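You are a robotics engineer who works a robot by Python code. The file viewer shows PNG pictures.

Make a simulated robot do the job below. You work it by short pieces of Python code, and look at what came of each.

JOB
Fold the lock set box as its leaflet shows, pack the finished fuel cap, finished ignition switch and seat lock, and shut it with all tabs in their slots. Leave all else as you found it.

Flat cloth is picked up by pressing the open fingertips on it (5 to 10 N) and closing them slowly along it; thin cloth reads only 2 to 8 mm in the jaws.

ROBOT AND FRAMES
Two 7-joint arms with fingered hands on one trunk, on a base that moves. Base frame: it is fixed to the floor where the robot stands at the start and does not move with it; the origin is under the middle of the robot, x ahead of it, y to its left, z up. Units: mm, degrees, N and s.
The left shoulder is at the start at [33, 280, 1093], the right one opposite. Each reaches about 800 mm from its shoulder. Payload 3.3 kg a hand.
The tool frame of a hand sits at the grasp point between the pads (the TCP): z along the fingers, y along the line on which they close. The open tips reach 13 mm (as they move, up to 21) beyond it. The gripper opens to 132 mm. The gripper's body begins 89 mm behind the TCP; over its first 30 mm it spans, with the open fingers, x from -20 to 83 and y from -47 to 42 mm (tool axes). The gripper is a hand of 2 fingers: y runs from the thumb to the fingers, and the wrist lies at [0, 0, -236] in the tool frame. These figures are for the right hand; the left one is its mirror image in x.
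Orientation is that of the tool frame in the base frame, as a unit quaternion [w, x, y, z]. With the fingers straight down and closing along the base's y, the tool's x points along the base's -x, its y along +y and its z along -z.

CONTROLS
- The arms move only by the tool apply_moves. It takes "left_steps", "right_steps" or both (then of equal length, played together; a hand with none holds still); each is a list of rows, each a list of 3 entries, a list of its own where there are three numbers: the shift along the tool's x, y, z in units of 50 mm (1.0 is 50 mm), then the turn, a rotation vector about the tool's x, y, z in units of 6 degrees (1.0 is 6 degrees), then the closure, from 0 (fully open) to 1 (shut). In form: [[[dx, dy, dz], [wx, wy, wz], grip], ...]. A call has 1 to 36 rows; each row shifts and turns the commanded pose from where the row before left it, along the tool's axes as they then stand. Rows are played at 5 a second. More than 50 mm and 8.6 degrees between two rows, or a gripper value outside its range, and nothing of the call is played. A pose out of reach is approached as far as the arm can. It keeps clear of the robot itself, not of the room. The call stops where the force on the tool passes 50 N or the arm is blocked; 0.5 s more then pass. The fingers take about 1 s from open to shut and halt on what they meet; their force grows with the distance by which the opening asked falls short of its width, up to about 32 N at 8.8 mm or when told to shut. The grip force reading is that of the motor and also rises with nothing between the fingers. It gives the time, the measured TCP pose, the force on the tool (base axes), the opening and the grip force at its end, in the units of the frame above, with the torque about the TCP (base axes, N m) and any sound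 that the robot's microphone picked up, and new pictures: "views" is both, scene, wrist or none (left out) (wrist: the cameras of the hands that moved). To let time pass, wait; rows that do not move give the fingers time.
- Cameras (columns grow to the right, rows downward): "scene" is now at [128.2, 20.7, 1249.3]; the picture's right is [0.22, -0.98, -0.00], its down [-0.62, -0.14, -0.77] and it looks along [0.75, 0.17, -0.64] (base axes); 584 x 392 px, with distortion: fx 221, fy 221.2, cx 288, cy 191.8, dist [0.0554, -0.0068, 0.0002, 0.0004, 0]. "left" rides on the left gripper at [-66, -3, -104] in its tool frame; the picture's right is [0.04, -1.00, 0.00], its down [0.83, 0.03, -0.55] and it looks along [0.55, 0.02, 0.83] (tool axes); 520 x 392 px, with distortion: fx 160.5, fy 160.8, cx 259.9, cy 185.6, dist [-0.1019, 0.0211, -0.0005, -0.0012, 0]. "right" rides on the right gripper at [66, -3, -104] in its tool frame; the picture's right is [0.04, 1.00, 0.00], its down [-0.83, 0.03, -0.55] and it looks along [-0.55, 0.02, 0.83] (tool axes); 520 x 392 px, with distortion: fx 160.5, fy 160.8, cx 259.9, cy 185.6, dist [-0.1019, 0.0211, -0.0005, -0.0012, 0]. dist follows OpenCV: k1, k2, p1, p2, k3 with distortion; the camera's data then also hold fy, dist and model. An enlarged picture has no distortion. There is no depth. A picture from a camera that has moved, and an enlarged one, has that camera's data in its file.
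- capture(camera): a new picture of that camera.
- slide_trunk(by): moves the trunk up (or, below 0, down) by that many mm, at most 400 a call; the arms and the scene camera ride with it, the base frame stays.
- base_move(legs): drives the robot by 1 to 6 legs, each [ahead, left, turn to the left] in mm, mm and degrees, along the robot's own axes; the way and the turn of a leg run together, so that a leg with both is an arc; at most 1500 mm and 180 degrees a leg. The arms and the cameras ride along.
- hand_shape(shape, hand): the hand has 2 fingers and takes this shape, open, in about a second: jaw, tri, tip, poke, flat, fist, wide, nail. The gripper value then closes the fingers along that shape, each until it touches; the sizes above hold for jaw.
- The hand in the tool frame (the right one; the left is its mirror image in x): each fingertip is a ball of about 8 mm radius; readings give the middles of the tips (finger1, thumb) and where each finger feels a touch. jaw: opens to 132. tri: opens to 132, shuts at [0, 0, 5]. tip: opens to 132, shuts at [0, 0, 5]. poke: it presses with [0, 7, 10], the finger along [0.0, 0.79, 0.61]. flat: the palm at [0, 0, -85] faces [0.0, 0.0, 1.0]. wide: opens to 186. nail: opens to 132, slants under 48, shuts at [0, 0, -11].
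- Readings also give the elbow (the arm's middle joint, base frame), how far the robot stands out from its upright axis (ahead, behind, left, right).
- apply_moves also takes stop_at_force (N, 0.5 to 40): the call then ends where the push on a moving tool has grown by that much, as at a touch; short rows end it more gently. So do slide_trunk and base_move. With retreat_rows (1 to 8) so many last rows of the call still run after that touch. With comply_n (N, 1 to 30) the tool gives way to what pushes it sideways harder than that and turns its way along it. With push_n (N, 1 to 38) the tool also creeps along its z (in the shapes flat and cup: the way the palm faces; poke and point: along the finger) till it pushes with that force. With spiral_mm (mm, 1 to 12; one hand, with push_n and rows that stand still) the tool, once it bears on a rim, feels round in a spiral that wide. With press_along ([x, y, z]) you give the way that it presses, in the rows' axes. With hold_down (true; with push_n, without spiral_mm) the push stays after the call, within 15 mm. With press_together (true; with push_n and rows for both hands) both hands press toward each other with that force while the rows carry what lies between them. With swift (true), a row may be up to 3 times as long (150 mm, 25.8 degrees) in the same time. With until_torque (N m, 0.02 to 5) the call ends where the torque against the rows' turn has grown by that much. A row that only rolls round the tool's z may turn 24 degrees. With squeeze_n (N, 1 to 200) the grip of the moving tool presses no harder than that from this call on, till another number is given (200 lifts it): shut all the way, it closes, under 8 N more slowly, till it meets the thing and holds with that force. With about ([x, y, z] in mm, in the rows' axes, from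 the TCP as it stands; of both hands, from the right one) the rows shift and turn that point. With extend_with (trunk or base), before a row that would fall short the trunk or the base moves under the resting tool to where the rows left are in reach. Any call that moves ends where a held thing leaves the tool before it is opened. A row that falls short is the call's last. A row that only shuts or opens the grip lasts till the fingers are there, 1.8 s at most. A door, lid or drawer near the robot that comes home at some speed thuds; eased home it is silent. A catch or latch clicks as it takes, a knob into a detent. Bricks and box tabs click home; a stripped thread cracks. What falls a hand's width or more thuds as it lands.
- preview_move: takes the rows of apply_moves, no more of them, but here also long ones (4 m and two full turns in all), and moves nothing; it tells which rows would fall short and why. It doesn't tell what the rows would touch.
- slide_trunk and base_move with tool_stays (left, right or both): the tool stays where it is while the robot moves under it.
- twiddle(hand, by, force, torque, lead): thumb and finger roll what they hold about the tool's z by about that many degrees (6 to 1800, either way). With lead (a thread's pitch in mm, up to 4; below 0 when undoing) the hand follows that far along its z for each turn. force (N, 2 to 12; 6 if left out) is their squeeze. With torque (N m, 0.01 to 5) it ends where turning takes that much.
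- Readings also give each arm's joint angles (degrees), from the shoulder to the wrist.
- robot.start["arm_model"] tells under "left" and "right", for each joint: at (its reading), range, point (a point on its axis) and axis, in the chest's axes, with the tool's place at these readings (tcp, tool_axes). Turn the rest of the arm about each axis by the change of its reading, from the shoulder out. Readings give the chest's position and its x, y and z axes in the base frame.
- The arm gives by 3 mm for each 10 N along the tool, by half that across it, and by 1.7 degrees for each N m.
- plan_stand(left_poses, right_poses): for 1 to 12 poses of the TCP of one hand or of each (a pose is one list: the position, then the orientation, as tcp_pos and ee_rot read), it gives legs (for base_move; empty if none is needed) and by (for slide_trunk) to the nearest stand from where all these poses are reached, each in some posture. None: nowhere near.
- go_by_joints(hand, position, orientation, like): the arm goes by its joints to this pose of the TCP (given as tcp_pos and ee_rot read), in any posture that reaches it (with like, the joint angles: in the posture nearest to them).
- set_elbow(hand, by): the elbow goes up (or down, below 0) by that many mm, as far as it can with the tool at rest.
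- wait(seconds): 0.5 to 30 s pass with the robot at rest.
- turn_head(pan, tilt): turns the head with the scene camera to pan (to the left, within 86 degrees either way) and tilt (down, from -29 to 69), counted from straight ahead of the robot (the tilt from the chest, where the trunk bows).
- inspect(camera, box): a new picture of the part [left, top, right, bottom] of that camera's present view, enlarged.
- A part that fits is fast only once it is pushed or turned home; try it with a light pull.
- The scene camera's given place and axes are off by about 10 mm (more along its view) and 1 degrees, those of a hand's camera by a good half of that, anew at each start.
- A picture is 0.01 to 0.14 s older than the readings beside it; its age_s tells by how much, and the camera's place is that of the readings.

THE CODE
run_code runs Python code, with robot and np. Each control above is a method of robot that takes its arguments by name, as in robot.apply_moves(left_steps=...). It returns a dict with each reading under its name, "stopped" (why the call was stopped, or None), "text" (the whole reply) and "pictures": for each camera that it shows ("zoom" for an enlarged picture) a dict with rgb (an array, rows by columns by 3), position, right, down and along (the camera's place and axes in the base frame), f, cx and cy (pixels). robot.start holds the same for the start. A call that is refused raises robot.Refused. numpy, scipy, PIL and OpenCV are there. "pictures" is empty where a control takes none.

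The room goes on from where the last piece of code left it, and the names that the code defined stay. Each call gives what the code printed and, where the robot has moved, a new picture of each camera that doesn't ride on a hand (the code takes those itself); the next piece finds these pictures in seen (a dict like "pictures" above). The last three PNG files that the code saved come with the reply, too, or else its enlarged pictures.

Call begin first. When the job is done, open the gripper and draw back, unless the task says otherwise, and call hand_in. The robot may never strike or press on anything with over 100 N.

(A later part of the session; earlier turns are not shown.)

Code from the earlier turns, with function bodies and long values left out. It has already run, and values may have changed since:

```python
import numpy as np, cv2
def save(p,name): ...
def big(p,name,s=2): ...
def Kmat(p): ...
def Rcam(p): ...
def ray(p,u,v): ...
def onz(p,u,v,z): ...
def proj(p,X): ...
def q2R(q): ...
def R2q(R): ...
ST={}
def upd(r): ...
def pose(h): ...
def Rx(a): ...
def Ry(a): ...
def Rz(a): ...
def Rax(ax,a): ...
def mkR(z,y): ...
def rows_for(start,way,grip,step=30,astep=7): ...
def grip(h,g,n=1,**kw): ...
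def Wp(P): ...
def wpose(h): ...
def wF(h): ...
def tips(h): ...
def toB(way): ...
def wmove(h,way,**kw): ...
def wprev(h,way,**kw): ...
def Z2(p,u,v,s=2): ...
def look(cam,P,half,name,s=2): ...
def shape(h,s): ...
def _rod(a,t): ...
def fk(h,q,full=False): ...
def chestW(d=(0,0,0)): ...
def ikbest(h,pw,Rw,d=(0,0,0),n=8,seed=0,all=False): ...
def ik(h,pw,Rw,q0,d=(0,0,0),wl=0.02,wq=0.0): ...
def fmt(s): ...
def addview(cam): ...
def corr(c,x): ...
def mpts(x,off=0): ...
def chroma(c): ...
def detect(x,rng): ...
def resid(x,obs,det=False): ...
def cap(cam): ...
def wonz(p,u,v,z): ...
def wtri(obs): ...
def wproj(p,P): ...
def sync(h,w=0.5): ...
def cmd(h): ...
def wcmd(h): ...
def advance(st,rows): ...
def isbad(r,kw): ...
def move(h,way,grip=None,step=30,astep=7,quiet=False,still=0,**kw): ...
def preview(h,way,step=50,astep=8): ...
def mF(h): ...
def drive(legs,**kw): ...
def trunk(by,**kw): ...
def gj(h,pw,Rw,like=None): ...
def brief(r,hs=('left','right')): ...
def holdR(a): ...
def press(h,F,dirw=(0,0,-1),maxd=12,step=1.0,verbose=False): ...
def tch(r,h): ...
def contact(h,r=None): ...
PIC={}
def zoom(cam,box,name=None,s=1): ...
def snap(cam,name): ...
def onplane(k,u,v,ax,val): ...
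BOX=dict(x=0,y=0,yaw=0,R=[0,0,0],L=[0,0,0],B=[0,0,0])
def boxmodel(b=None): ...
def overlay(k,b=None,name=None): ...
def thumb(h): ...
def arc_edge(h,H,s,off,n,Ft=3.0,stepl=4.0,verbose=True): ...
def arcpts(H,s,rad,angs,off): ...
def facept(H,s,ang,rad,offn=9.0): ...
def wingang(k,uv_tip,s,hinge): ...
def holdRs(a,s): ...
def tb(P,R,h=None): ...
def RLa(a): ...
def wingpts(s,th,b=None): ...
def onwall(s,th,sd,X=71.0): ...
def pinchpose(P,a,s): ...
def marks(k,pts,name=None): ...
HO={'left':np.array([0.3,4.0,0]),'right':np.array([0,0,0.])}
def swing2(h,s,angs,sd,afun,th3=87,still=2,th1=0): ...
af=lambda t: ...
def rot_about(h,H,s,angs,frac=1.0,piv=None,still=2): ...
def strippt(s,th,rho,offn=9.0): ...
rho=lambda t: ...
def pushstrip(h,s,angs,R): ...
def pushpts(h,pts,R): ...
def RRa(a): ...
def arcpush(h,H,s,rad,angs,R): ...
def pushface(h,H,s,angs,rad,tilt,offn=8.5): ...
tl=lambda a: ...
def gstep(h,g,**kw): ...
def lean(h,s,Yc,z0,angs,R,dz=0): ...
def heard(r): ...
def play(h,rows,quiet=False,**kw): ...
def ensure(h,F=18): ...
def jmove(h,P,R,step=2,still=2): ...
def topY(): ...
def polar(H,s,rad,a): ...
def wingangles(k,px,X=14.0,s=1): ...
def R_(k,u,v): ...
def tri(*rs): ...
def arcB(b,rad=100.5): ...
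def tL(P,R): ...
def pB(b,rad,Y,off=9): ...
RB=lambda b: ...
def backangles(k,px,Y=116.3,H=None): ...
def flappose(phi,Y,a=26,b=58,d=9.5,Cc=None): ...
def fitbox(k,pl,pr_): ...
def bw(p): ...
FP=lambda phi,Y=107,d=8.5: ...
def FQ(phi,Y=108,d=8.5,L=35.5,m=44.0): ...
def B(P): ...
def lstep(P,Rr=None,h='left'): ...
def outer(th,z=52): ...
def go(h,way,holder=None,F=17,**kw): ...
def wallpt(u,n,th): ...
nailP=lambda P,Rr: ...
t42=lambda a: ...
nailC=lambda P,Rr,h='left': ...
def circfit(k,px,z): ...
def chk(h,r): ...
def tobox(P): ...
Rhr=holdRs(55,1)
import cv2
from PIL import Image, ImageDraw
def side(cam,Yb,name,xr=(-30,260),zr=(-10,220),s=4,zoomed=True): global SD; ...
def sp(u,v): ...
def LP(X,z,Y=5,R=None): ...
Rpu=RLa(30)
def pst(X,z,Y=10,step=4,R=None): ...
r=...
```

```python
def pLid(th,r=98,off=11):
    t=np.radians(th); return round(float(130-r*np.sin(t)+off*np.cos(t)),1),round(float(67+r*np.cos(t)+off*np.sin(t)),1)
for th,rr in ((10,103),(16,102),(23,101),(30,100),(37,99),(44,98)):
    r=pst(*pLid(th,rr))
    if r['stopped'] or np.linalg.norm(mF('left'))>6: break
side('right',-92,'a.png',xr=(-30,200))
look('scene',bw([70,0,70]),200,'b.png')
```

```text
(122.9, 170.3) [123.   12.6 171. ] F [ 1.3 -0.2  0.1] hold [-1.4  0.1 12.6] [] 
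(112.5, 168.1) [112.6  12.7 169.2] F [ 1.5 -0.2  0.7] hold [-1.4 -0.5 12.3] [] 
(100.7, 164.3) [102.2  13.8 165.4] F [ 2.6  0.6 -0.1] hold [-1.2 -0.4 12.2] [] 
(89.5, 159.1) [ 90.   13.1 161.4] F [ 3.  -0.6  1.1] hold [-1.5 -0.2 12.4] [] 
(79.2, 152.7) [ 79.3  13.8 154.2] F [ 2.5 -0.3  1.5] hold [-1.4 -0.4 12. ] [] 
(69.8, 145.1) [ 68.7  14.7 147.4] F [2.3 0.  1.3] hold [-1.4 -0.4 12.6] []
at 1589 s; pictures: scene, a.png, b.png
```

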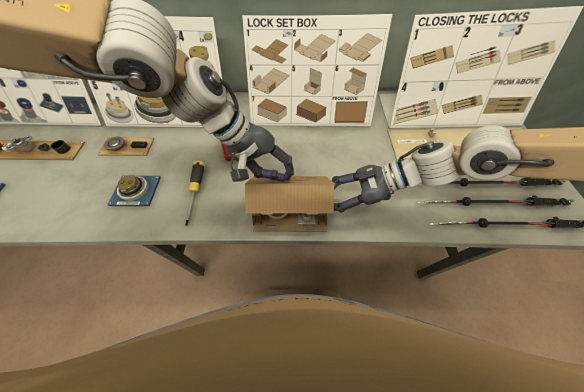

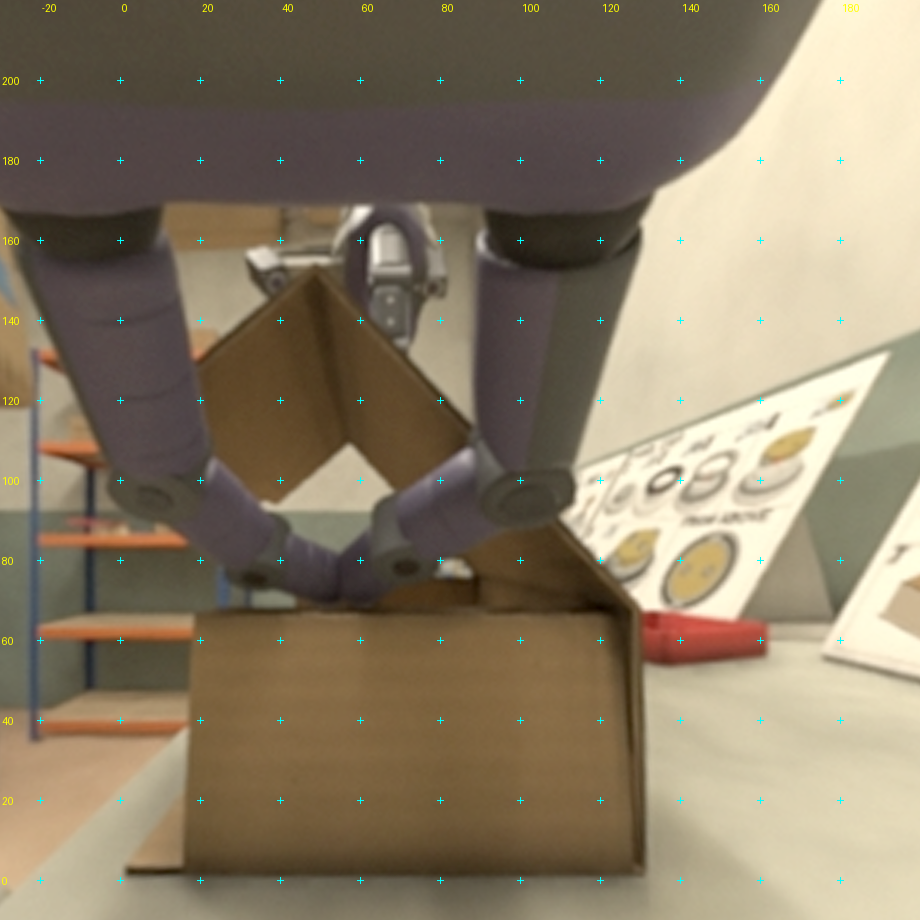

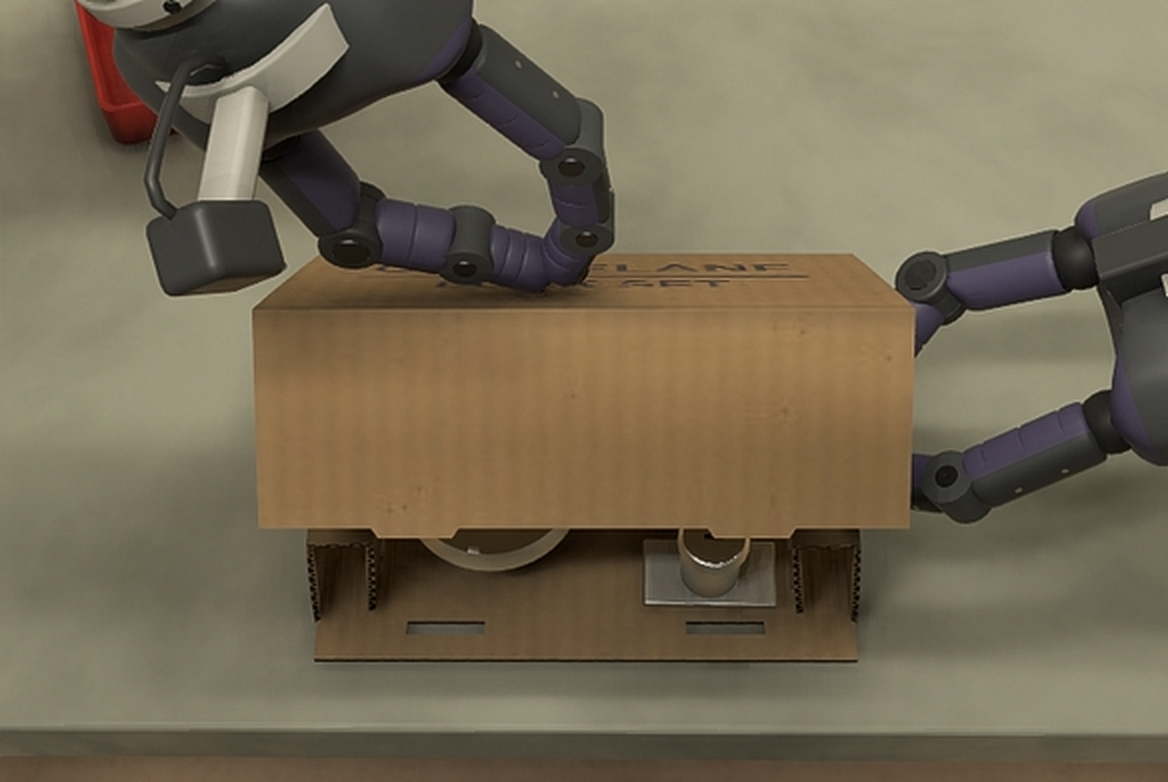

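```python
r=pst(*pLid(49,96))
p,_=wcmd('right')
for dz in (2,4,7):
    r=wmove('right',[(p+[0,0,dz],Rhr)],step=2,still=2,quiet=True); print(dz,wpose('right')[0],mF('right'),mF('left'),heard(r),r['stopped'] or '')
go('right',[(p+[-3,-25,9],Rhr),(p+[-10,-60,9],Rhr)],step=8)
print(mF('left'))
side('right',-92,'a.png',xr=(-30,200))
look('scene',bw([70,0,70]),200,'b.png')
```

```text
(64.8, 138.3) [ 63.9  12.5 139.3] F [1.9 0.3 1.5] hold [-1.8 -0.6 12.2] [] 
2 [ 62.5 -53.8  77.1] [-1.3 -0.2  8.4] [1.3 1.  1.7] [] 
4 [ 62.5 -53.9  77.3] [-0.4  0.3  3.8] [1.4 0.7 1.7] [] 
7 [ 63.4 -56.9  78.5] [0.1 0.2 0.6] [0.8 0.3 1.5] [] 
[0.6 0.8 1.1]
at 1595 s; pictures: scene, a.png, b.png
```

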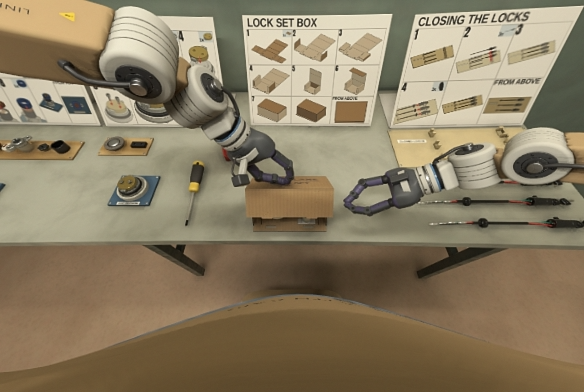

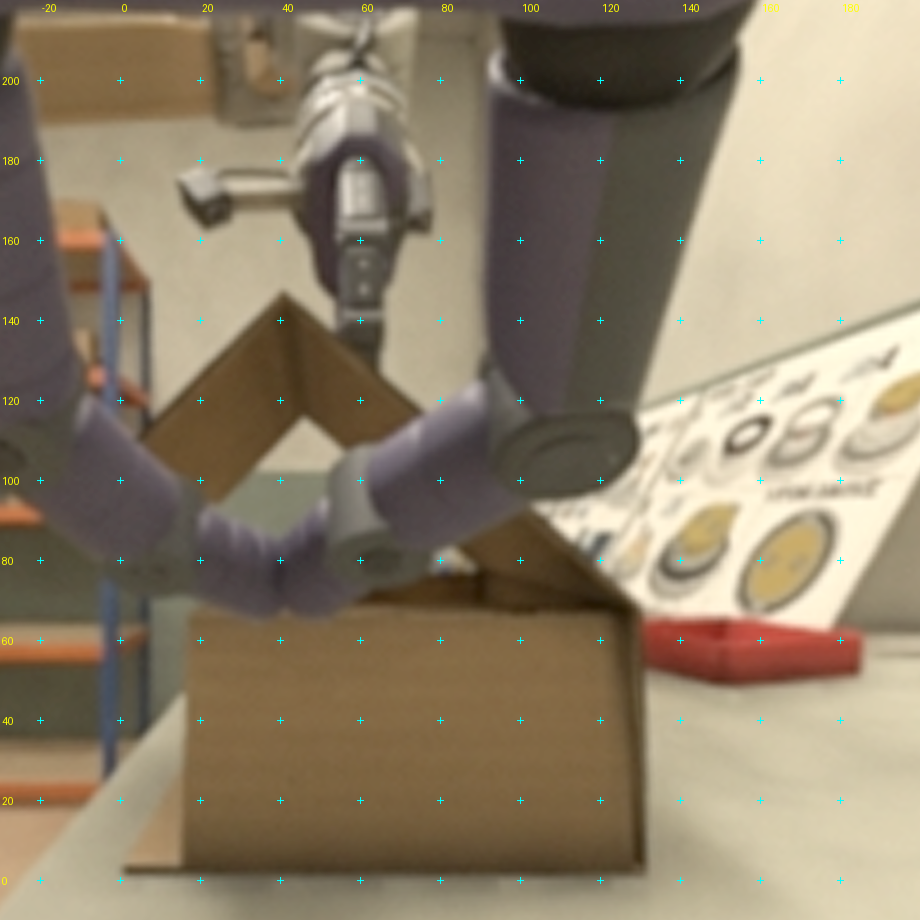

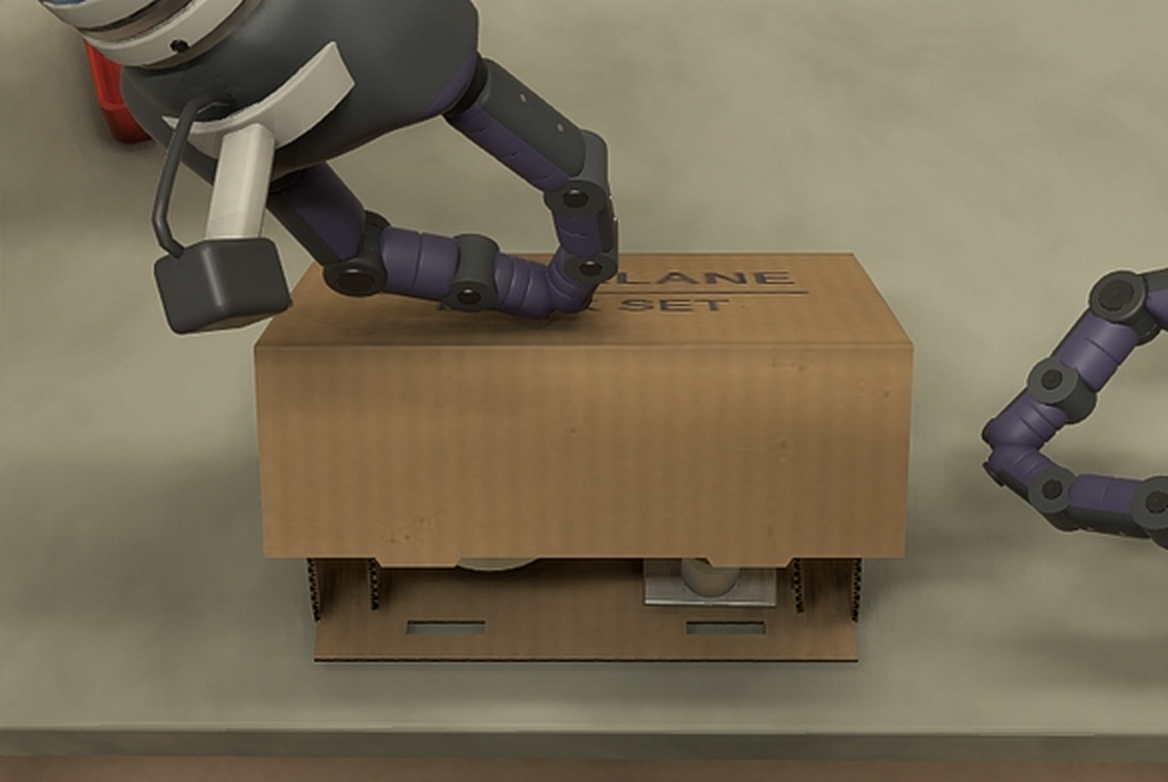

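```python
for th,rr in ((54,95.5),(59,95),(64,95),(69,95),(74,95),(78,95),(81,95)):
    r=pst(*pLid(th,rr,12),step=3)
    if r['stopped'] or np.linalg.norm(mF('left'))>6: break
p,_=wcmd('right')
go('right',[(p+[-35,25,-20],Rhr)],step=10)
side('right',-92,'a.png',xr=(-30,150),zr=(-10,110),s=7)
look('scene',bw([30,0,40]),140,'b.png')
```

```text
(59.8, 132.8) [ 59.   11.7 134.7] F [1.1 0.8 1.3] hold [-0.1 -0.1  0.1] [] 
(54.7, 126.2) [ 55.4  13.  127.6] F [ 1.1 -0.1  1.7] hold [-0.1 -0.4  0.2] [] 
(49.9, 119.4) [ 49.3  10.9 120.9] F [ 1.8 -0.1  1.7] hold [-0.3 -0.  -0.2] [] 
(45.6, 112.2) [ 44.5  11.4 113.2] F [1.2 0.4 1.7] hold [ 0.1 -0.5  0. ] [] 
(42.0, 104.7) [ 41.4  12.3 107.1] F [ 1.2 -0.2  1.7] hold [ 0.3 -0.2 -0.2] [] 
(39.6, 98.5) [39.6 11.7 99.5] F [ 1.1 -0.4  1.7] hold [-0.2  0.4  0.1] [] 
  >> ['heard: click, click']
(38.0, 93.7) [37.3 12.9 95. ] F [ 0.6 -0.4  1.8] hold [ 0.1  0.2 -0.6] ['heard: click, click']
at 1604 s; pictures: scene, a.png, b.png
```

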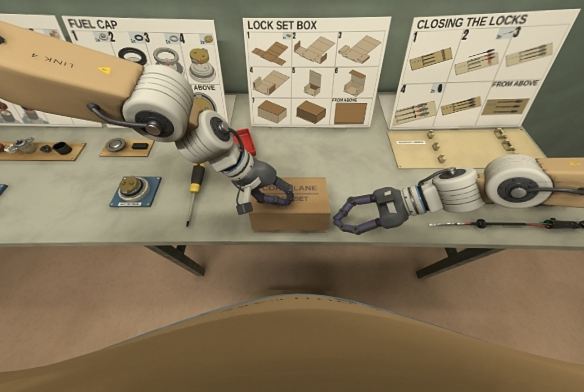

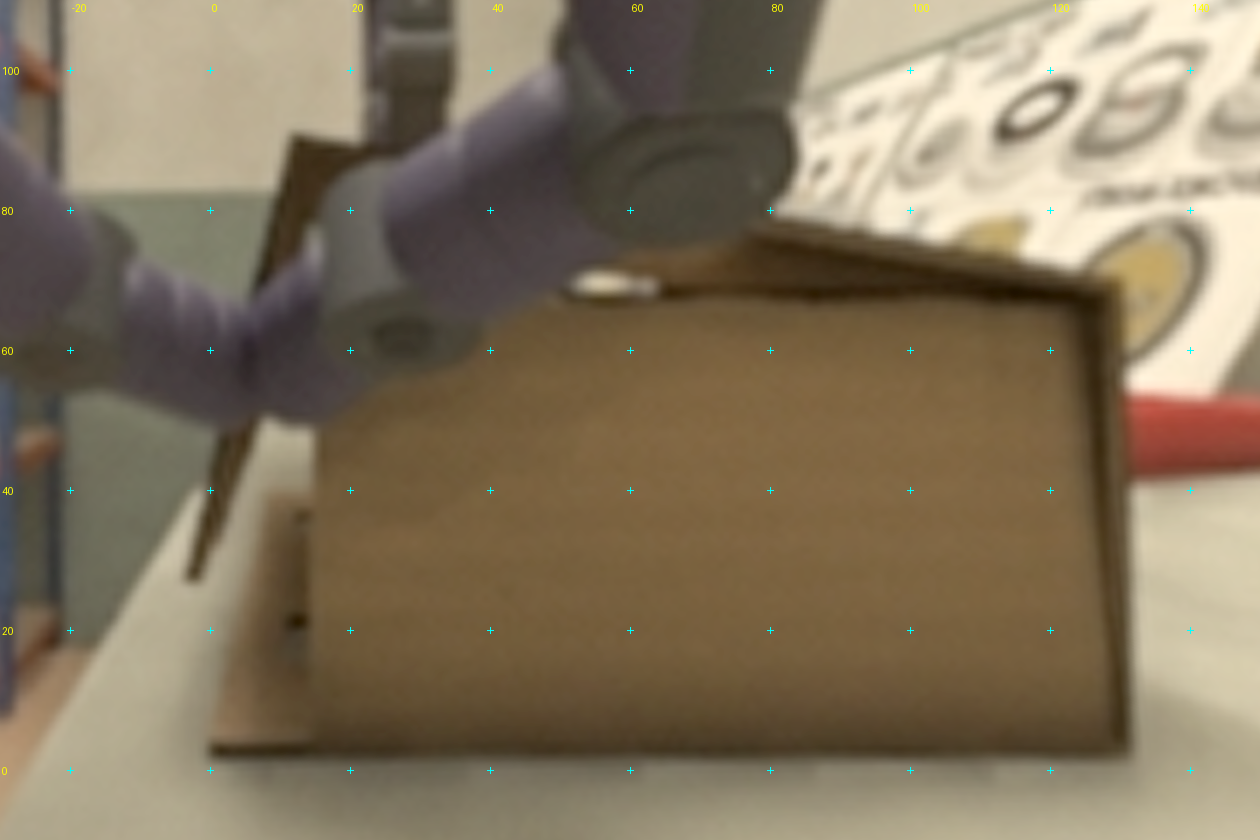

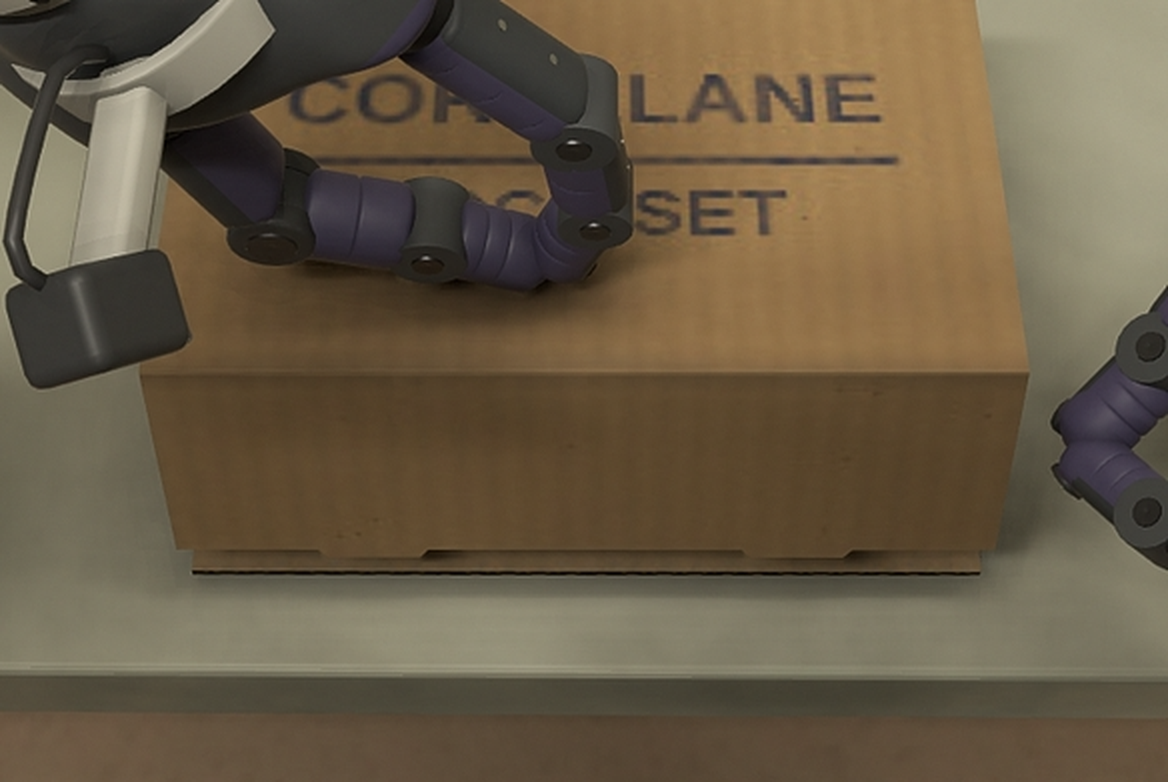

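```python
Rfp=Ry(-25)@RRa(40)
def RP(X,Y,z,R=None):
    R=Rfp if R is None else R
    return (bw([X,Y,z])+HO['right']-R@np.array([0,0,5.0]),R,1.0)
way=[RP(-10,-150,70,Ry(-12)@Rz(-45)@holdRs(48,1)),RP(-35,-110,50),RP(-35,-40,30)]
wprev('right',way+[RP(-5,-10,26)])
print(Rfp.round(2), (Ry(-12)@Rz(-45)@holdRs(48,1)).round(2), wcmd('right'))
```

```text
every row is in reach
right fingertips at the last pose, as now bent (base frame): [[588.0, 93.0, 831.0], [591.0, 84.0, 827.0]]
[[-0.9 -0.3  0.3]
 [ 0.   0.8  0.6]
 [-0.4  0.6 -0.7]] [[-0.3 -0.7  0.7]
 [-0.5  0.7  0.5]
 [-0.8 -0.1 -0.6]] (array([ 17.1, -90.4,  59.7]), array([[-0. , -1. ,  0. ],
       [-0.6, -0. ,  0.8],
       [-0.8, -0. , -0.6]]))
at 1604 s; pictures: scene
```

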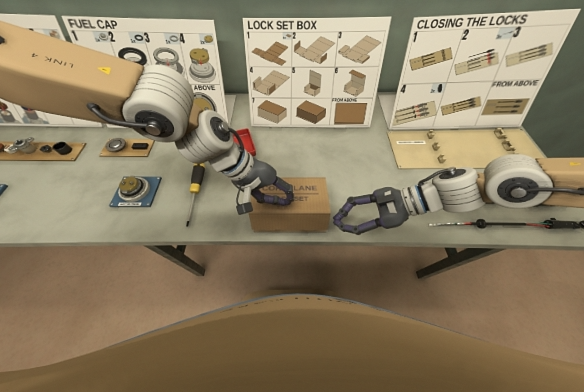

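```python
way=[RP(-5,-140,65,Rhr),RP(-30,-140,60),RP(-35,-100,35),RP(-35,-40,24)]
wprev('right',way)
go('right',way,step=15,astep=5)
print(mF('left'),wpose('left')[0])
look('right',bw([25,-80,10]),45,'a.png')
look('right',bw([35,78,10]),60,'b.png')
look('right',bw([15,0,30]),140,'c.png')
```

```text
every row is in reach
right fingertips at the last pose, as now bent (base frame): [[561.0, 61.0, 829.0], [563.0, 52.0, 825.0]]
[ 0.1 -0.3  1.1] [44.3 43.7 97.6]
at 1612 s; pictures: scene, a.png, b.png, c.png
```

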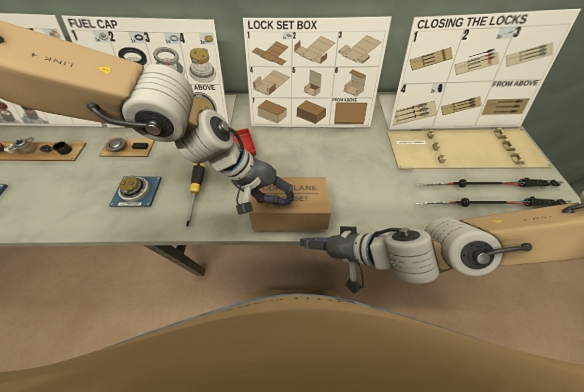

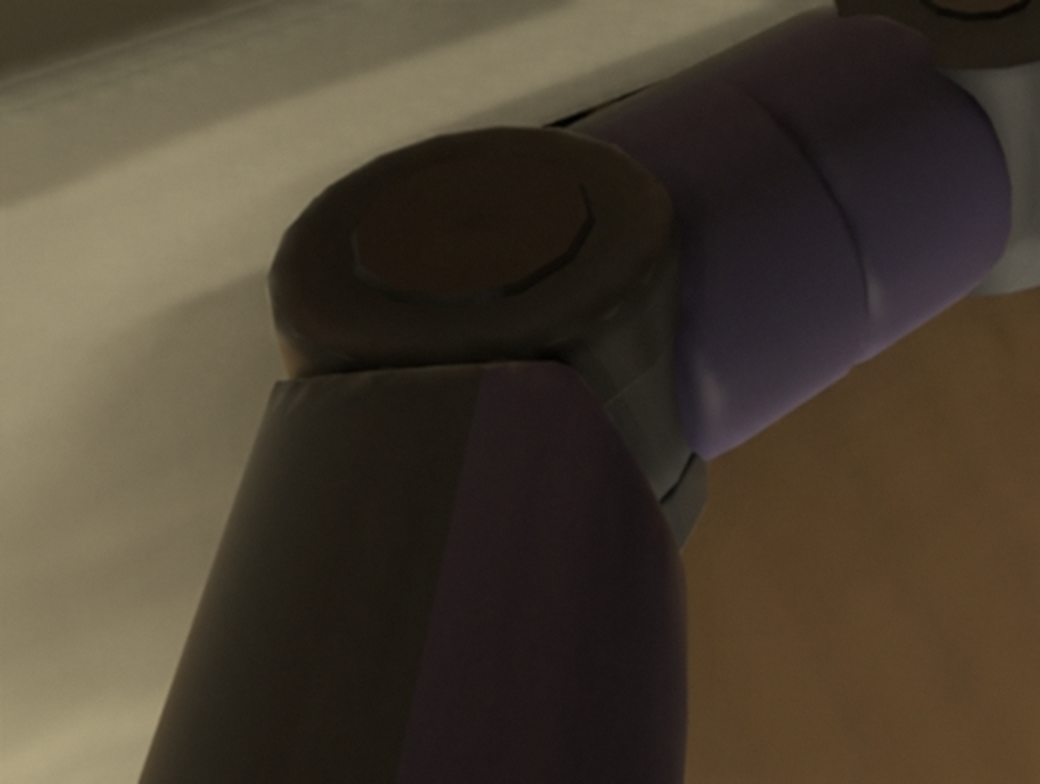

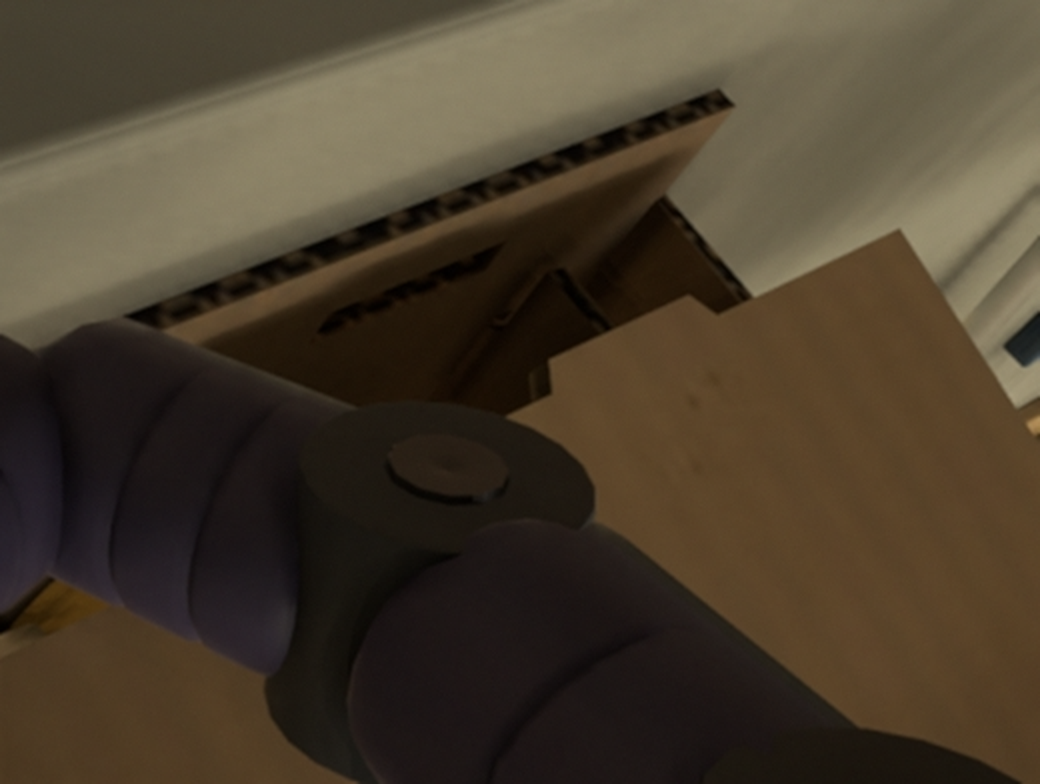

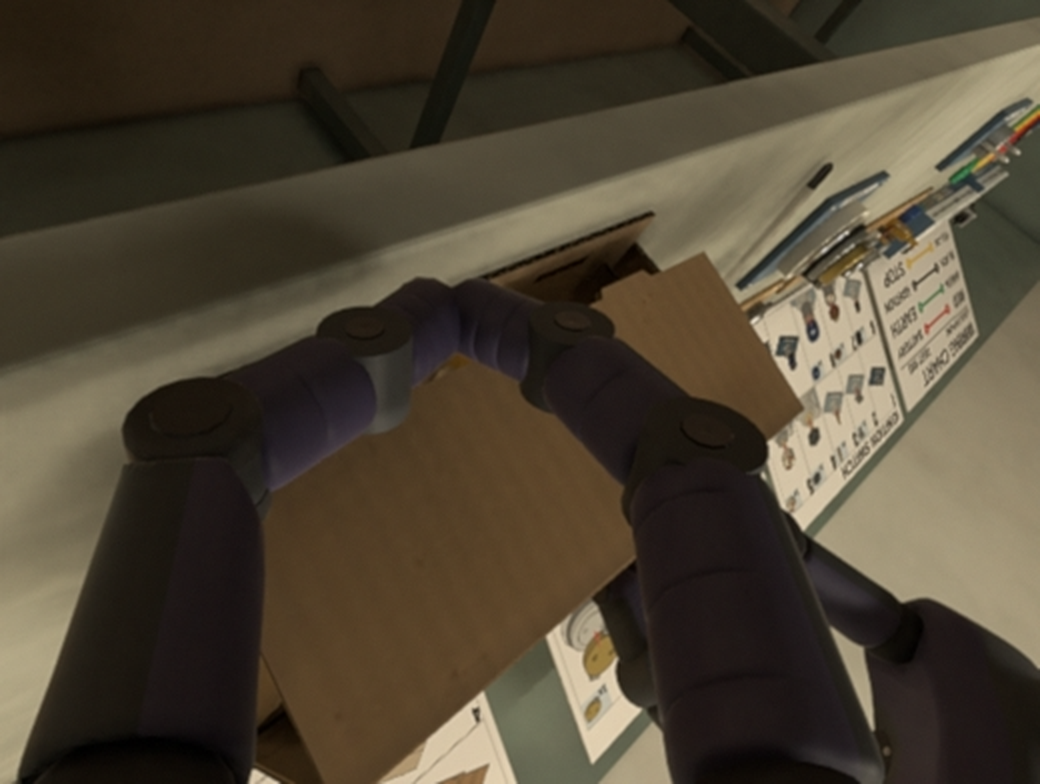

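```python
def rect(cam,ax,val,ur,zr,name,s=10,gam=0.6):
    uc=(ur[0]+ur[1])/2; zc=(zr[0]+zr[1])/2
    c=[val,uc,zc] if ax==0 else [uc,val,zc]
    look(cam,bw(c),0.75*max(abs(ur[1]-ur[0]),zr[1]-zr[0]),'z.png'); p=PIC['z']
    sg=np.sign(ur[1]-ur[0]); us=ur[0]+sg*np.arange(0,abs(ur[1]-ur[0]),1/s); zs=np.arange(zr[1],zr[0],-1/s)
    U,Z=np.meshgrid(us,zs); V=np.full(U.size,val)
    P=np.stack([V,U.ravel(),Z.ravel()] if ax==0 else [U.ravel(),V,Z.ravel()],1)
    Pw=P@Rz(BOX['yaw']).T+[BOX['x'],BOX['y'],0]
    uv=wproj(p,Pw).reshape(U.shape+(2,)).astype(np.float32)
    im=cv2.remap(p['rgb'],uv[...,0],uv[...,1],cv2.INTER_CUBIC)
    im=Image.fromarray(np.clip((im/255.)**gam*255,0,255).astype(np.uint8)); d=ImageDraw.Draw(im)
    for u in range(-200,201,10):
        x=(u-ur[0])*sg*s
        if 0<=x<im.width:
            d.text((x+2,2),str(u),fill=(255,255,0)); d.line([(x,0),(x,8)],fill=(0,255,255))
    for z in range(-20,201,10):
        y=(zr[1]-z)*s
        if 0<=y<im.height: d.text((10,y-5),str(z),fill=(255,255,0)); d.line([(0,y),(8,y)],fill=(0,255,255))
    import os; os.remove('z.png'); im.save(name)
Rv=Rz(-50)@holdRs(55,1)
way=[RP(-35,-50,55),RP(-32,-70,58,Rv)]
wprev('right',way)
go('right',way,step=12,astep=5)
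rect('right',0,14.7,(-40,-115),(-10,45),'a.png',s=14)
rect('right',0,14.7,(115,40),(-10,45),'b.png',s=14)
```

```text
every row is in reach
right fingertips at the last pose, as now bent (base frame): [[563.0, 31.0, 859.0], [569.0, 23.0, 860.0]]
at 1616 s; pictures: scene, a.png, b.png
```

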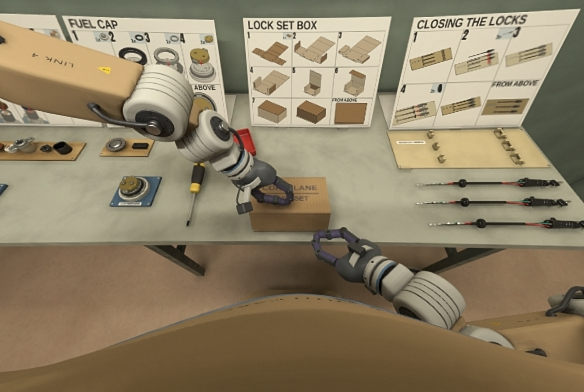

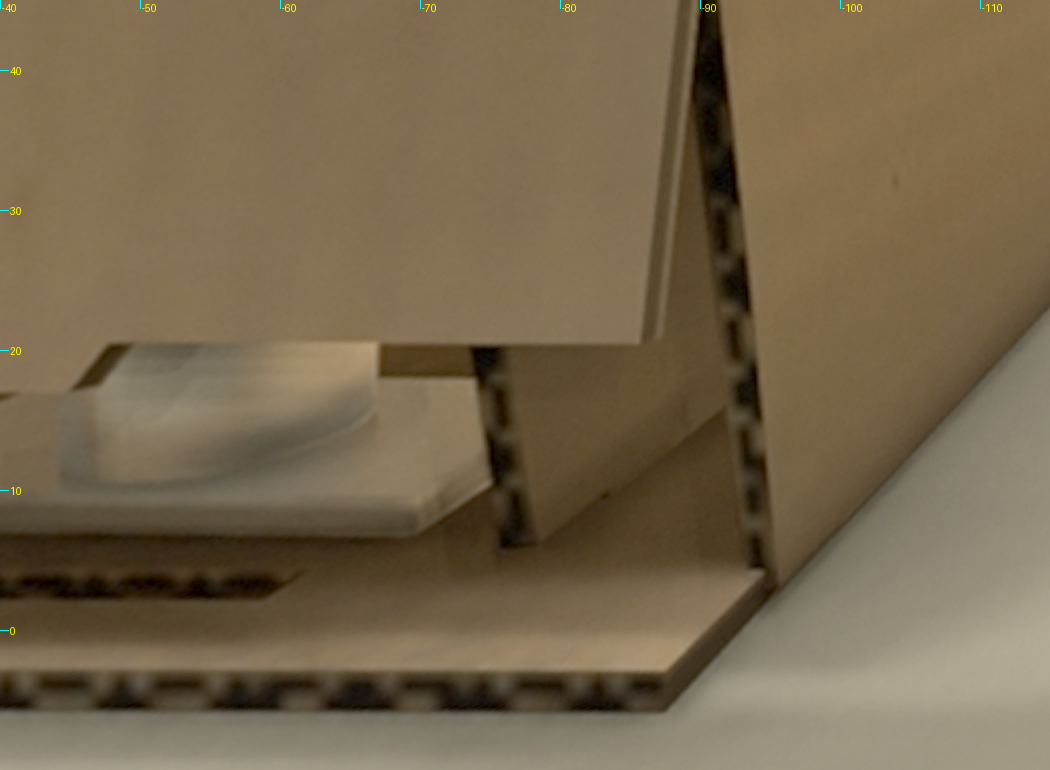

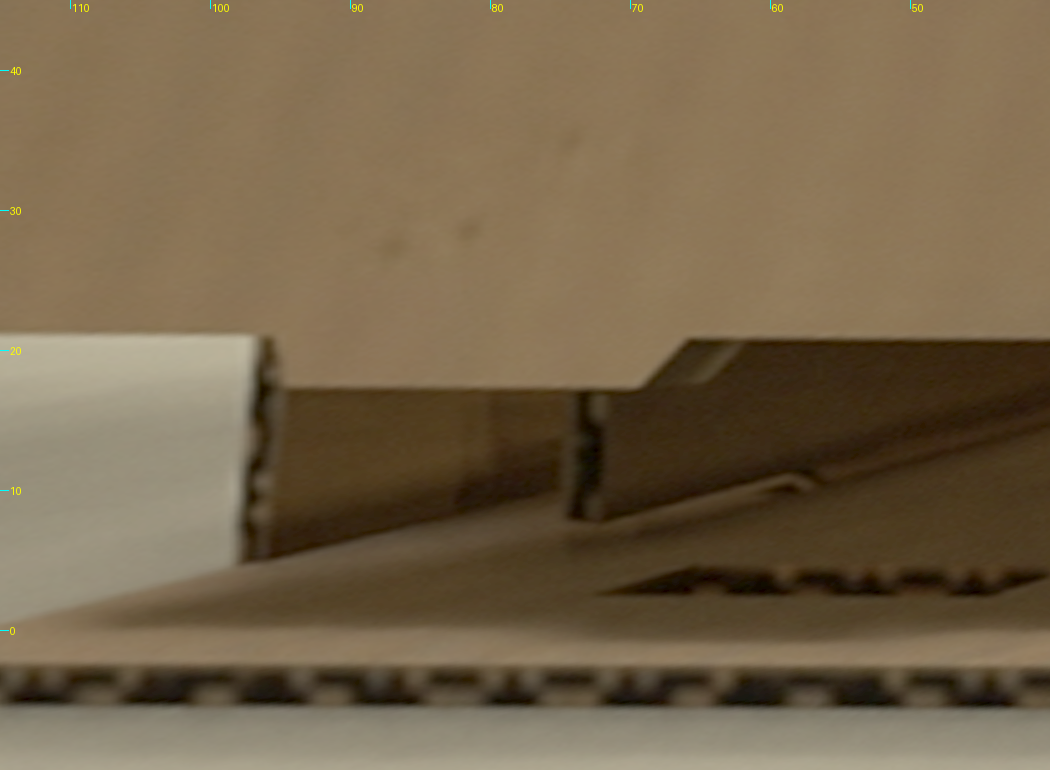

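```python
for Y,R in ((40,Rv),(70,Rv),(70,Rz(-40)@holdRs(55,1)),(90,Rz(-35)@holdRs(55,1))):
    print(Y); wprev('right',[RP(-32,Y,56,R)])
print(ST['right_joint angles'],Wp(ST['right_elbow']))
```

```text
40
every row is in reach
right fingertips at the last pose, as now bent (base frame): [[555.0, 141.0, 857.0], [561.0, 133.0, 858.0]]
70
right hand would fall short: row 3 (row 3: the arm would meet the robot's body; short by 24.0 mm and 0.0 degrees; another posture of the arm reaches the last pose; with extend_with the robot looks for a place from which the rows are in reach)
right fingertips at the last pose, as now bent (base frame): [[552.0, 171.0, 857.0], [558.0, 162.0, 858.0]]
70
every row is in reach
right fingertips at the last pose, as now bent (base frame): [[552.0, 170.0, 857.0], [559.0, 163.0, 858.0]]
90
every row is in reach
right fingertips at the last pose, as now bent (base frame): [[550.0, 189.0, 857.0], [558.0, 183.0, 858.0]]
[17.4, 35.0, -100.3, 134.9, 62.4, -47.6, -92.6] [-200.3 -404.8  184.9]
at 1616 s; pictures: scene
```

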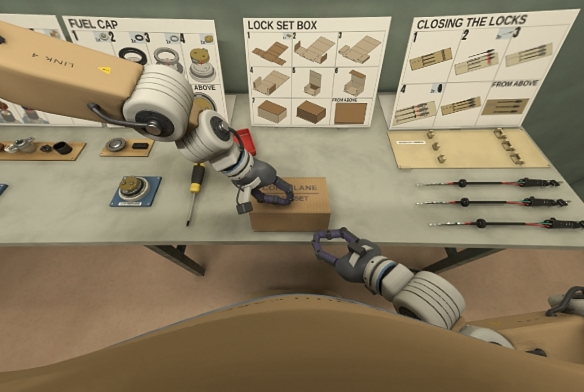

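```python
Rv2=Rz(-36)@holdRs(55,1)
go('right',[RP(-36,-20,56,Rv2),RP(-36,85,50,Rv2)],step=15,astep=5)
print(mF('left'),wpose('left')[0])
rect('right',0,14.7,(105,35),(-8,35),'a.png',s=15,gam=0.5)
rect('right',0,14.7,(-40,-110),(-8,35),'b.png',s=15,gam=0.5)
rect('right',1,74.5,(5,70),(-8,30),'c.png',s=15,gam=0.5)
```

```text
[ 0.4 -0.2  1.2] [44.7 42.9 97. ]
at 1620 s; pictures: scene, a.png, b.png, c.png
```

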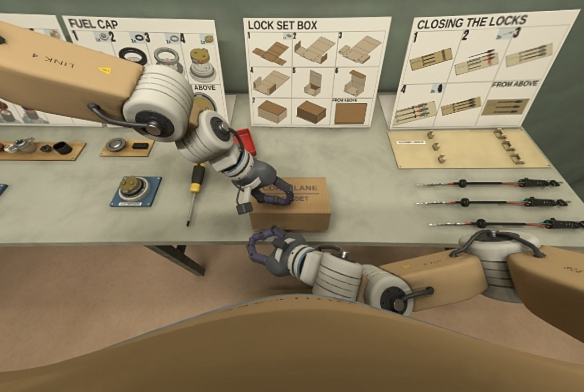

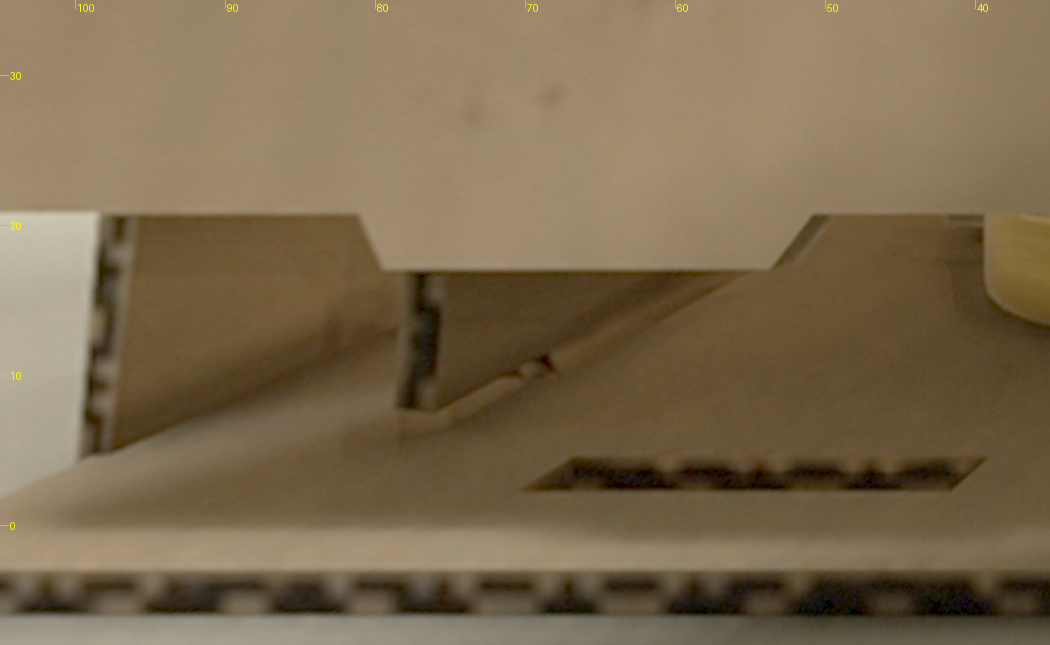

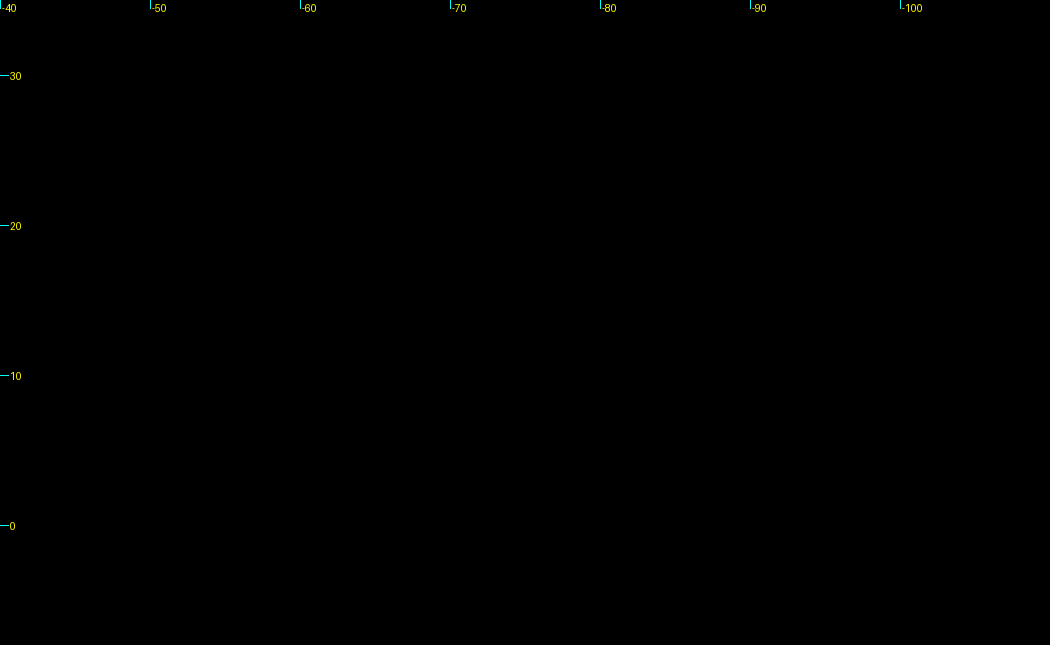

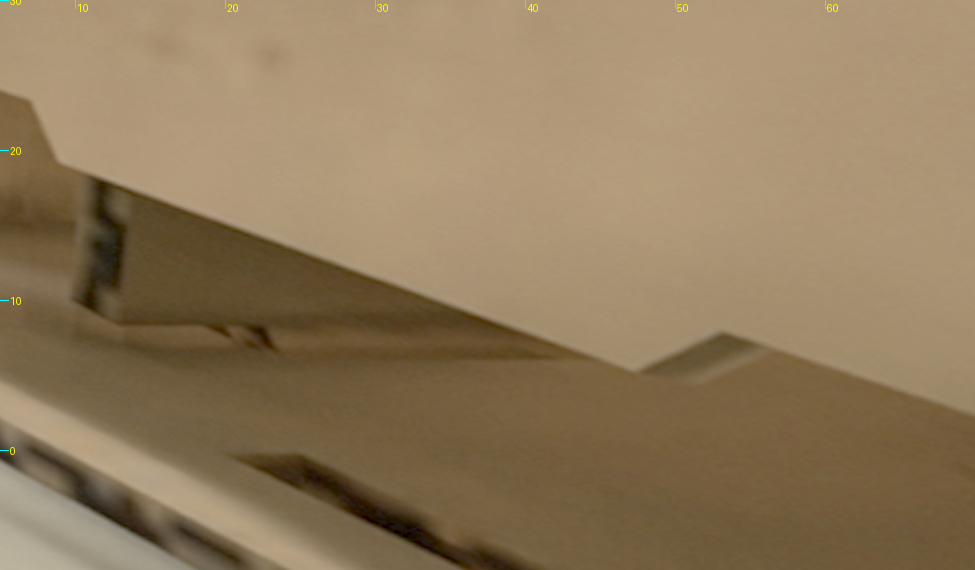

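```python
Rv3=Rz(-55)@holdRs(55,1)
way=[RP(-34,-5,48,Rv2),RP(-30,-8,40,Rv3),RP(-20,-8,27,Rv3)]
wprev('right',way+[RP(2,-8,22,Rv3)])
go('right',way,step=15,astep=5)
for X,z in ((37,89.5),(36.3,86),(35.8,83)):
    r=pst(X,z,step=2)
    if r['stopped'] or np.linalg.norm(mF('left'))>8: break
rect('right',0,12,(-20,-110),(-8,45),'a.png',s=12,gam=0.6)
look('scene',bw([15,0,20]),110,'b.png')
```

```text
every row is in reach
right fingertips at the last pose, as now bent (base frame): [[593.0, 96.0, 823.0], [598.0, 87.0, 825.0]]
(37, 89.5) [36.3 13.6 91.9] F [ 0.4 -0.   1. ] hold [-0.1 -0.2  0. ] [] 
(36.3, 86) [35.5 12.2 87.4] F [-0.7  0.1  1.4] hold [0.1 0.2 0.1] [] 
(35.8, 83) [35.8 12.9 84.5] F [-0.3 -0.2  1.9] hold [-0.2  0.4 -0.1] []
at 1628 s; pictures: scene, a.png, b.png
```

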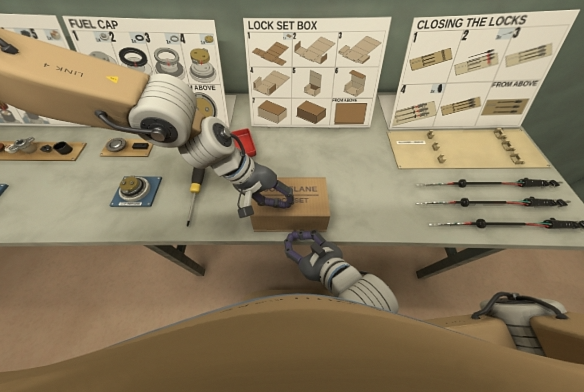

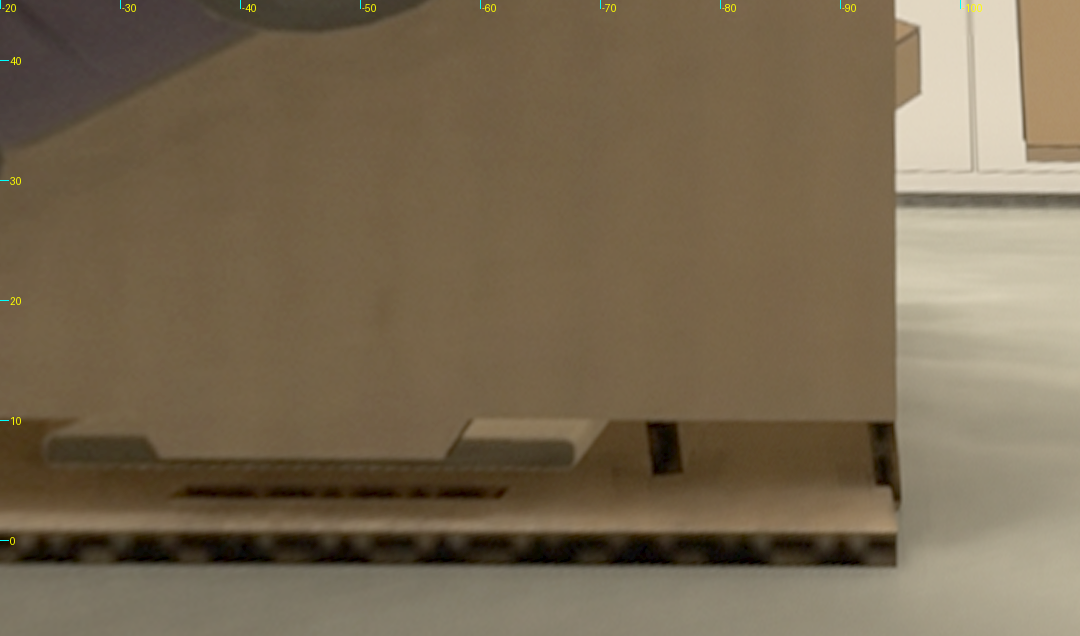

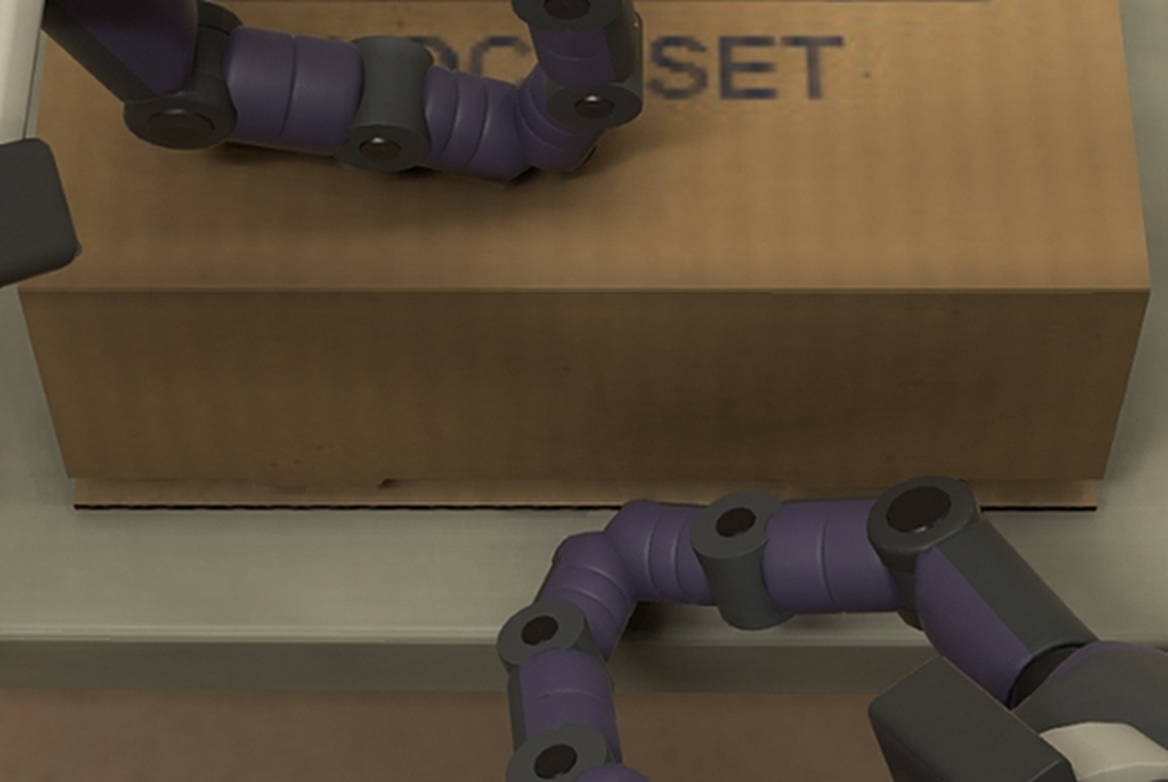

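```python
def fst(X,z=25,Y=-8):
    r=wmove('right',[RP(X,Y,z,Rv3)],step=2,still=3,quiet=True)
    print(X,np.round(tobox(np.mean(tips('right'),0)),1),'F',mF('right'),'lid',mF('left'),tch(r,'right'),heard(r),r['stopped'] or ''); return r
for X in (-13,-10,-8,-6,-4.5):
    r=fst(X)
    if r['stopped'] or mF('right')[0]<-2.0: break
rect('right',0,12,(-20,-110),(-8,45),'a.png',s=12,gam=0.6)
look('scene',bw([15,0,20]),110,'b.png')
```

```text
-13 [-15.9  -5.2  27.2] F [ 0.1 -0.1  0. ] lid [-0.2 -0.3  1.5]  [] 
-10 [-12.5  -4.2  26.2] F [-0.3 -0.   0.1] lid [-0.6 -0.7  1.4]  [] 
-8 [-9.2 -5.6 26.4] F [-0.2 -0.1 -0.3] lid [-0.2 -0.1  1.6]  [] 
-6 [-8.  -5.9 26.8] F [-0.5 -0.6  0.3] lid [-0.3 -0.3  0.9]  [] 
-4.5 [-6.6 -5.6 25.7] F [-1.   0.2 -0.2] lid [-0.  -0.3  0.9]  []
at 1633 s; pictures: scene, a.png, b.png
```

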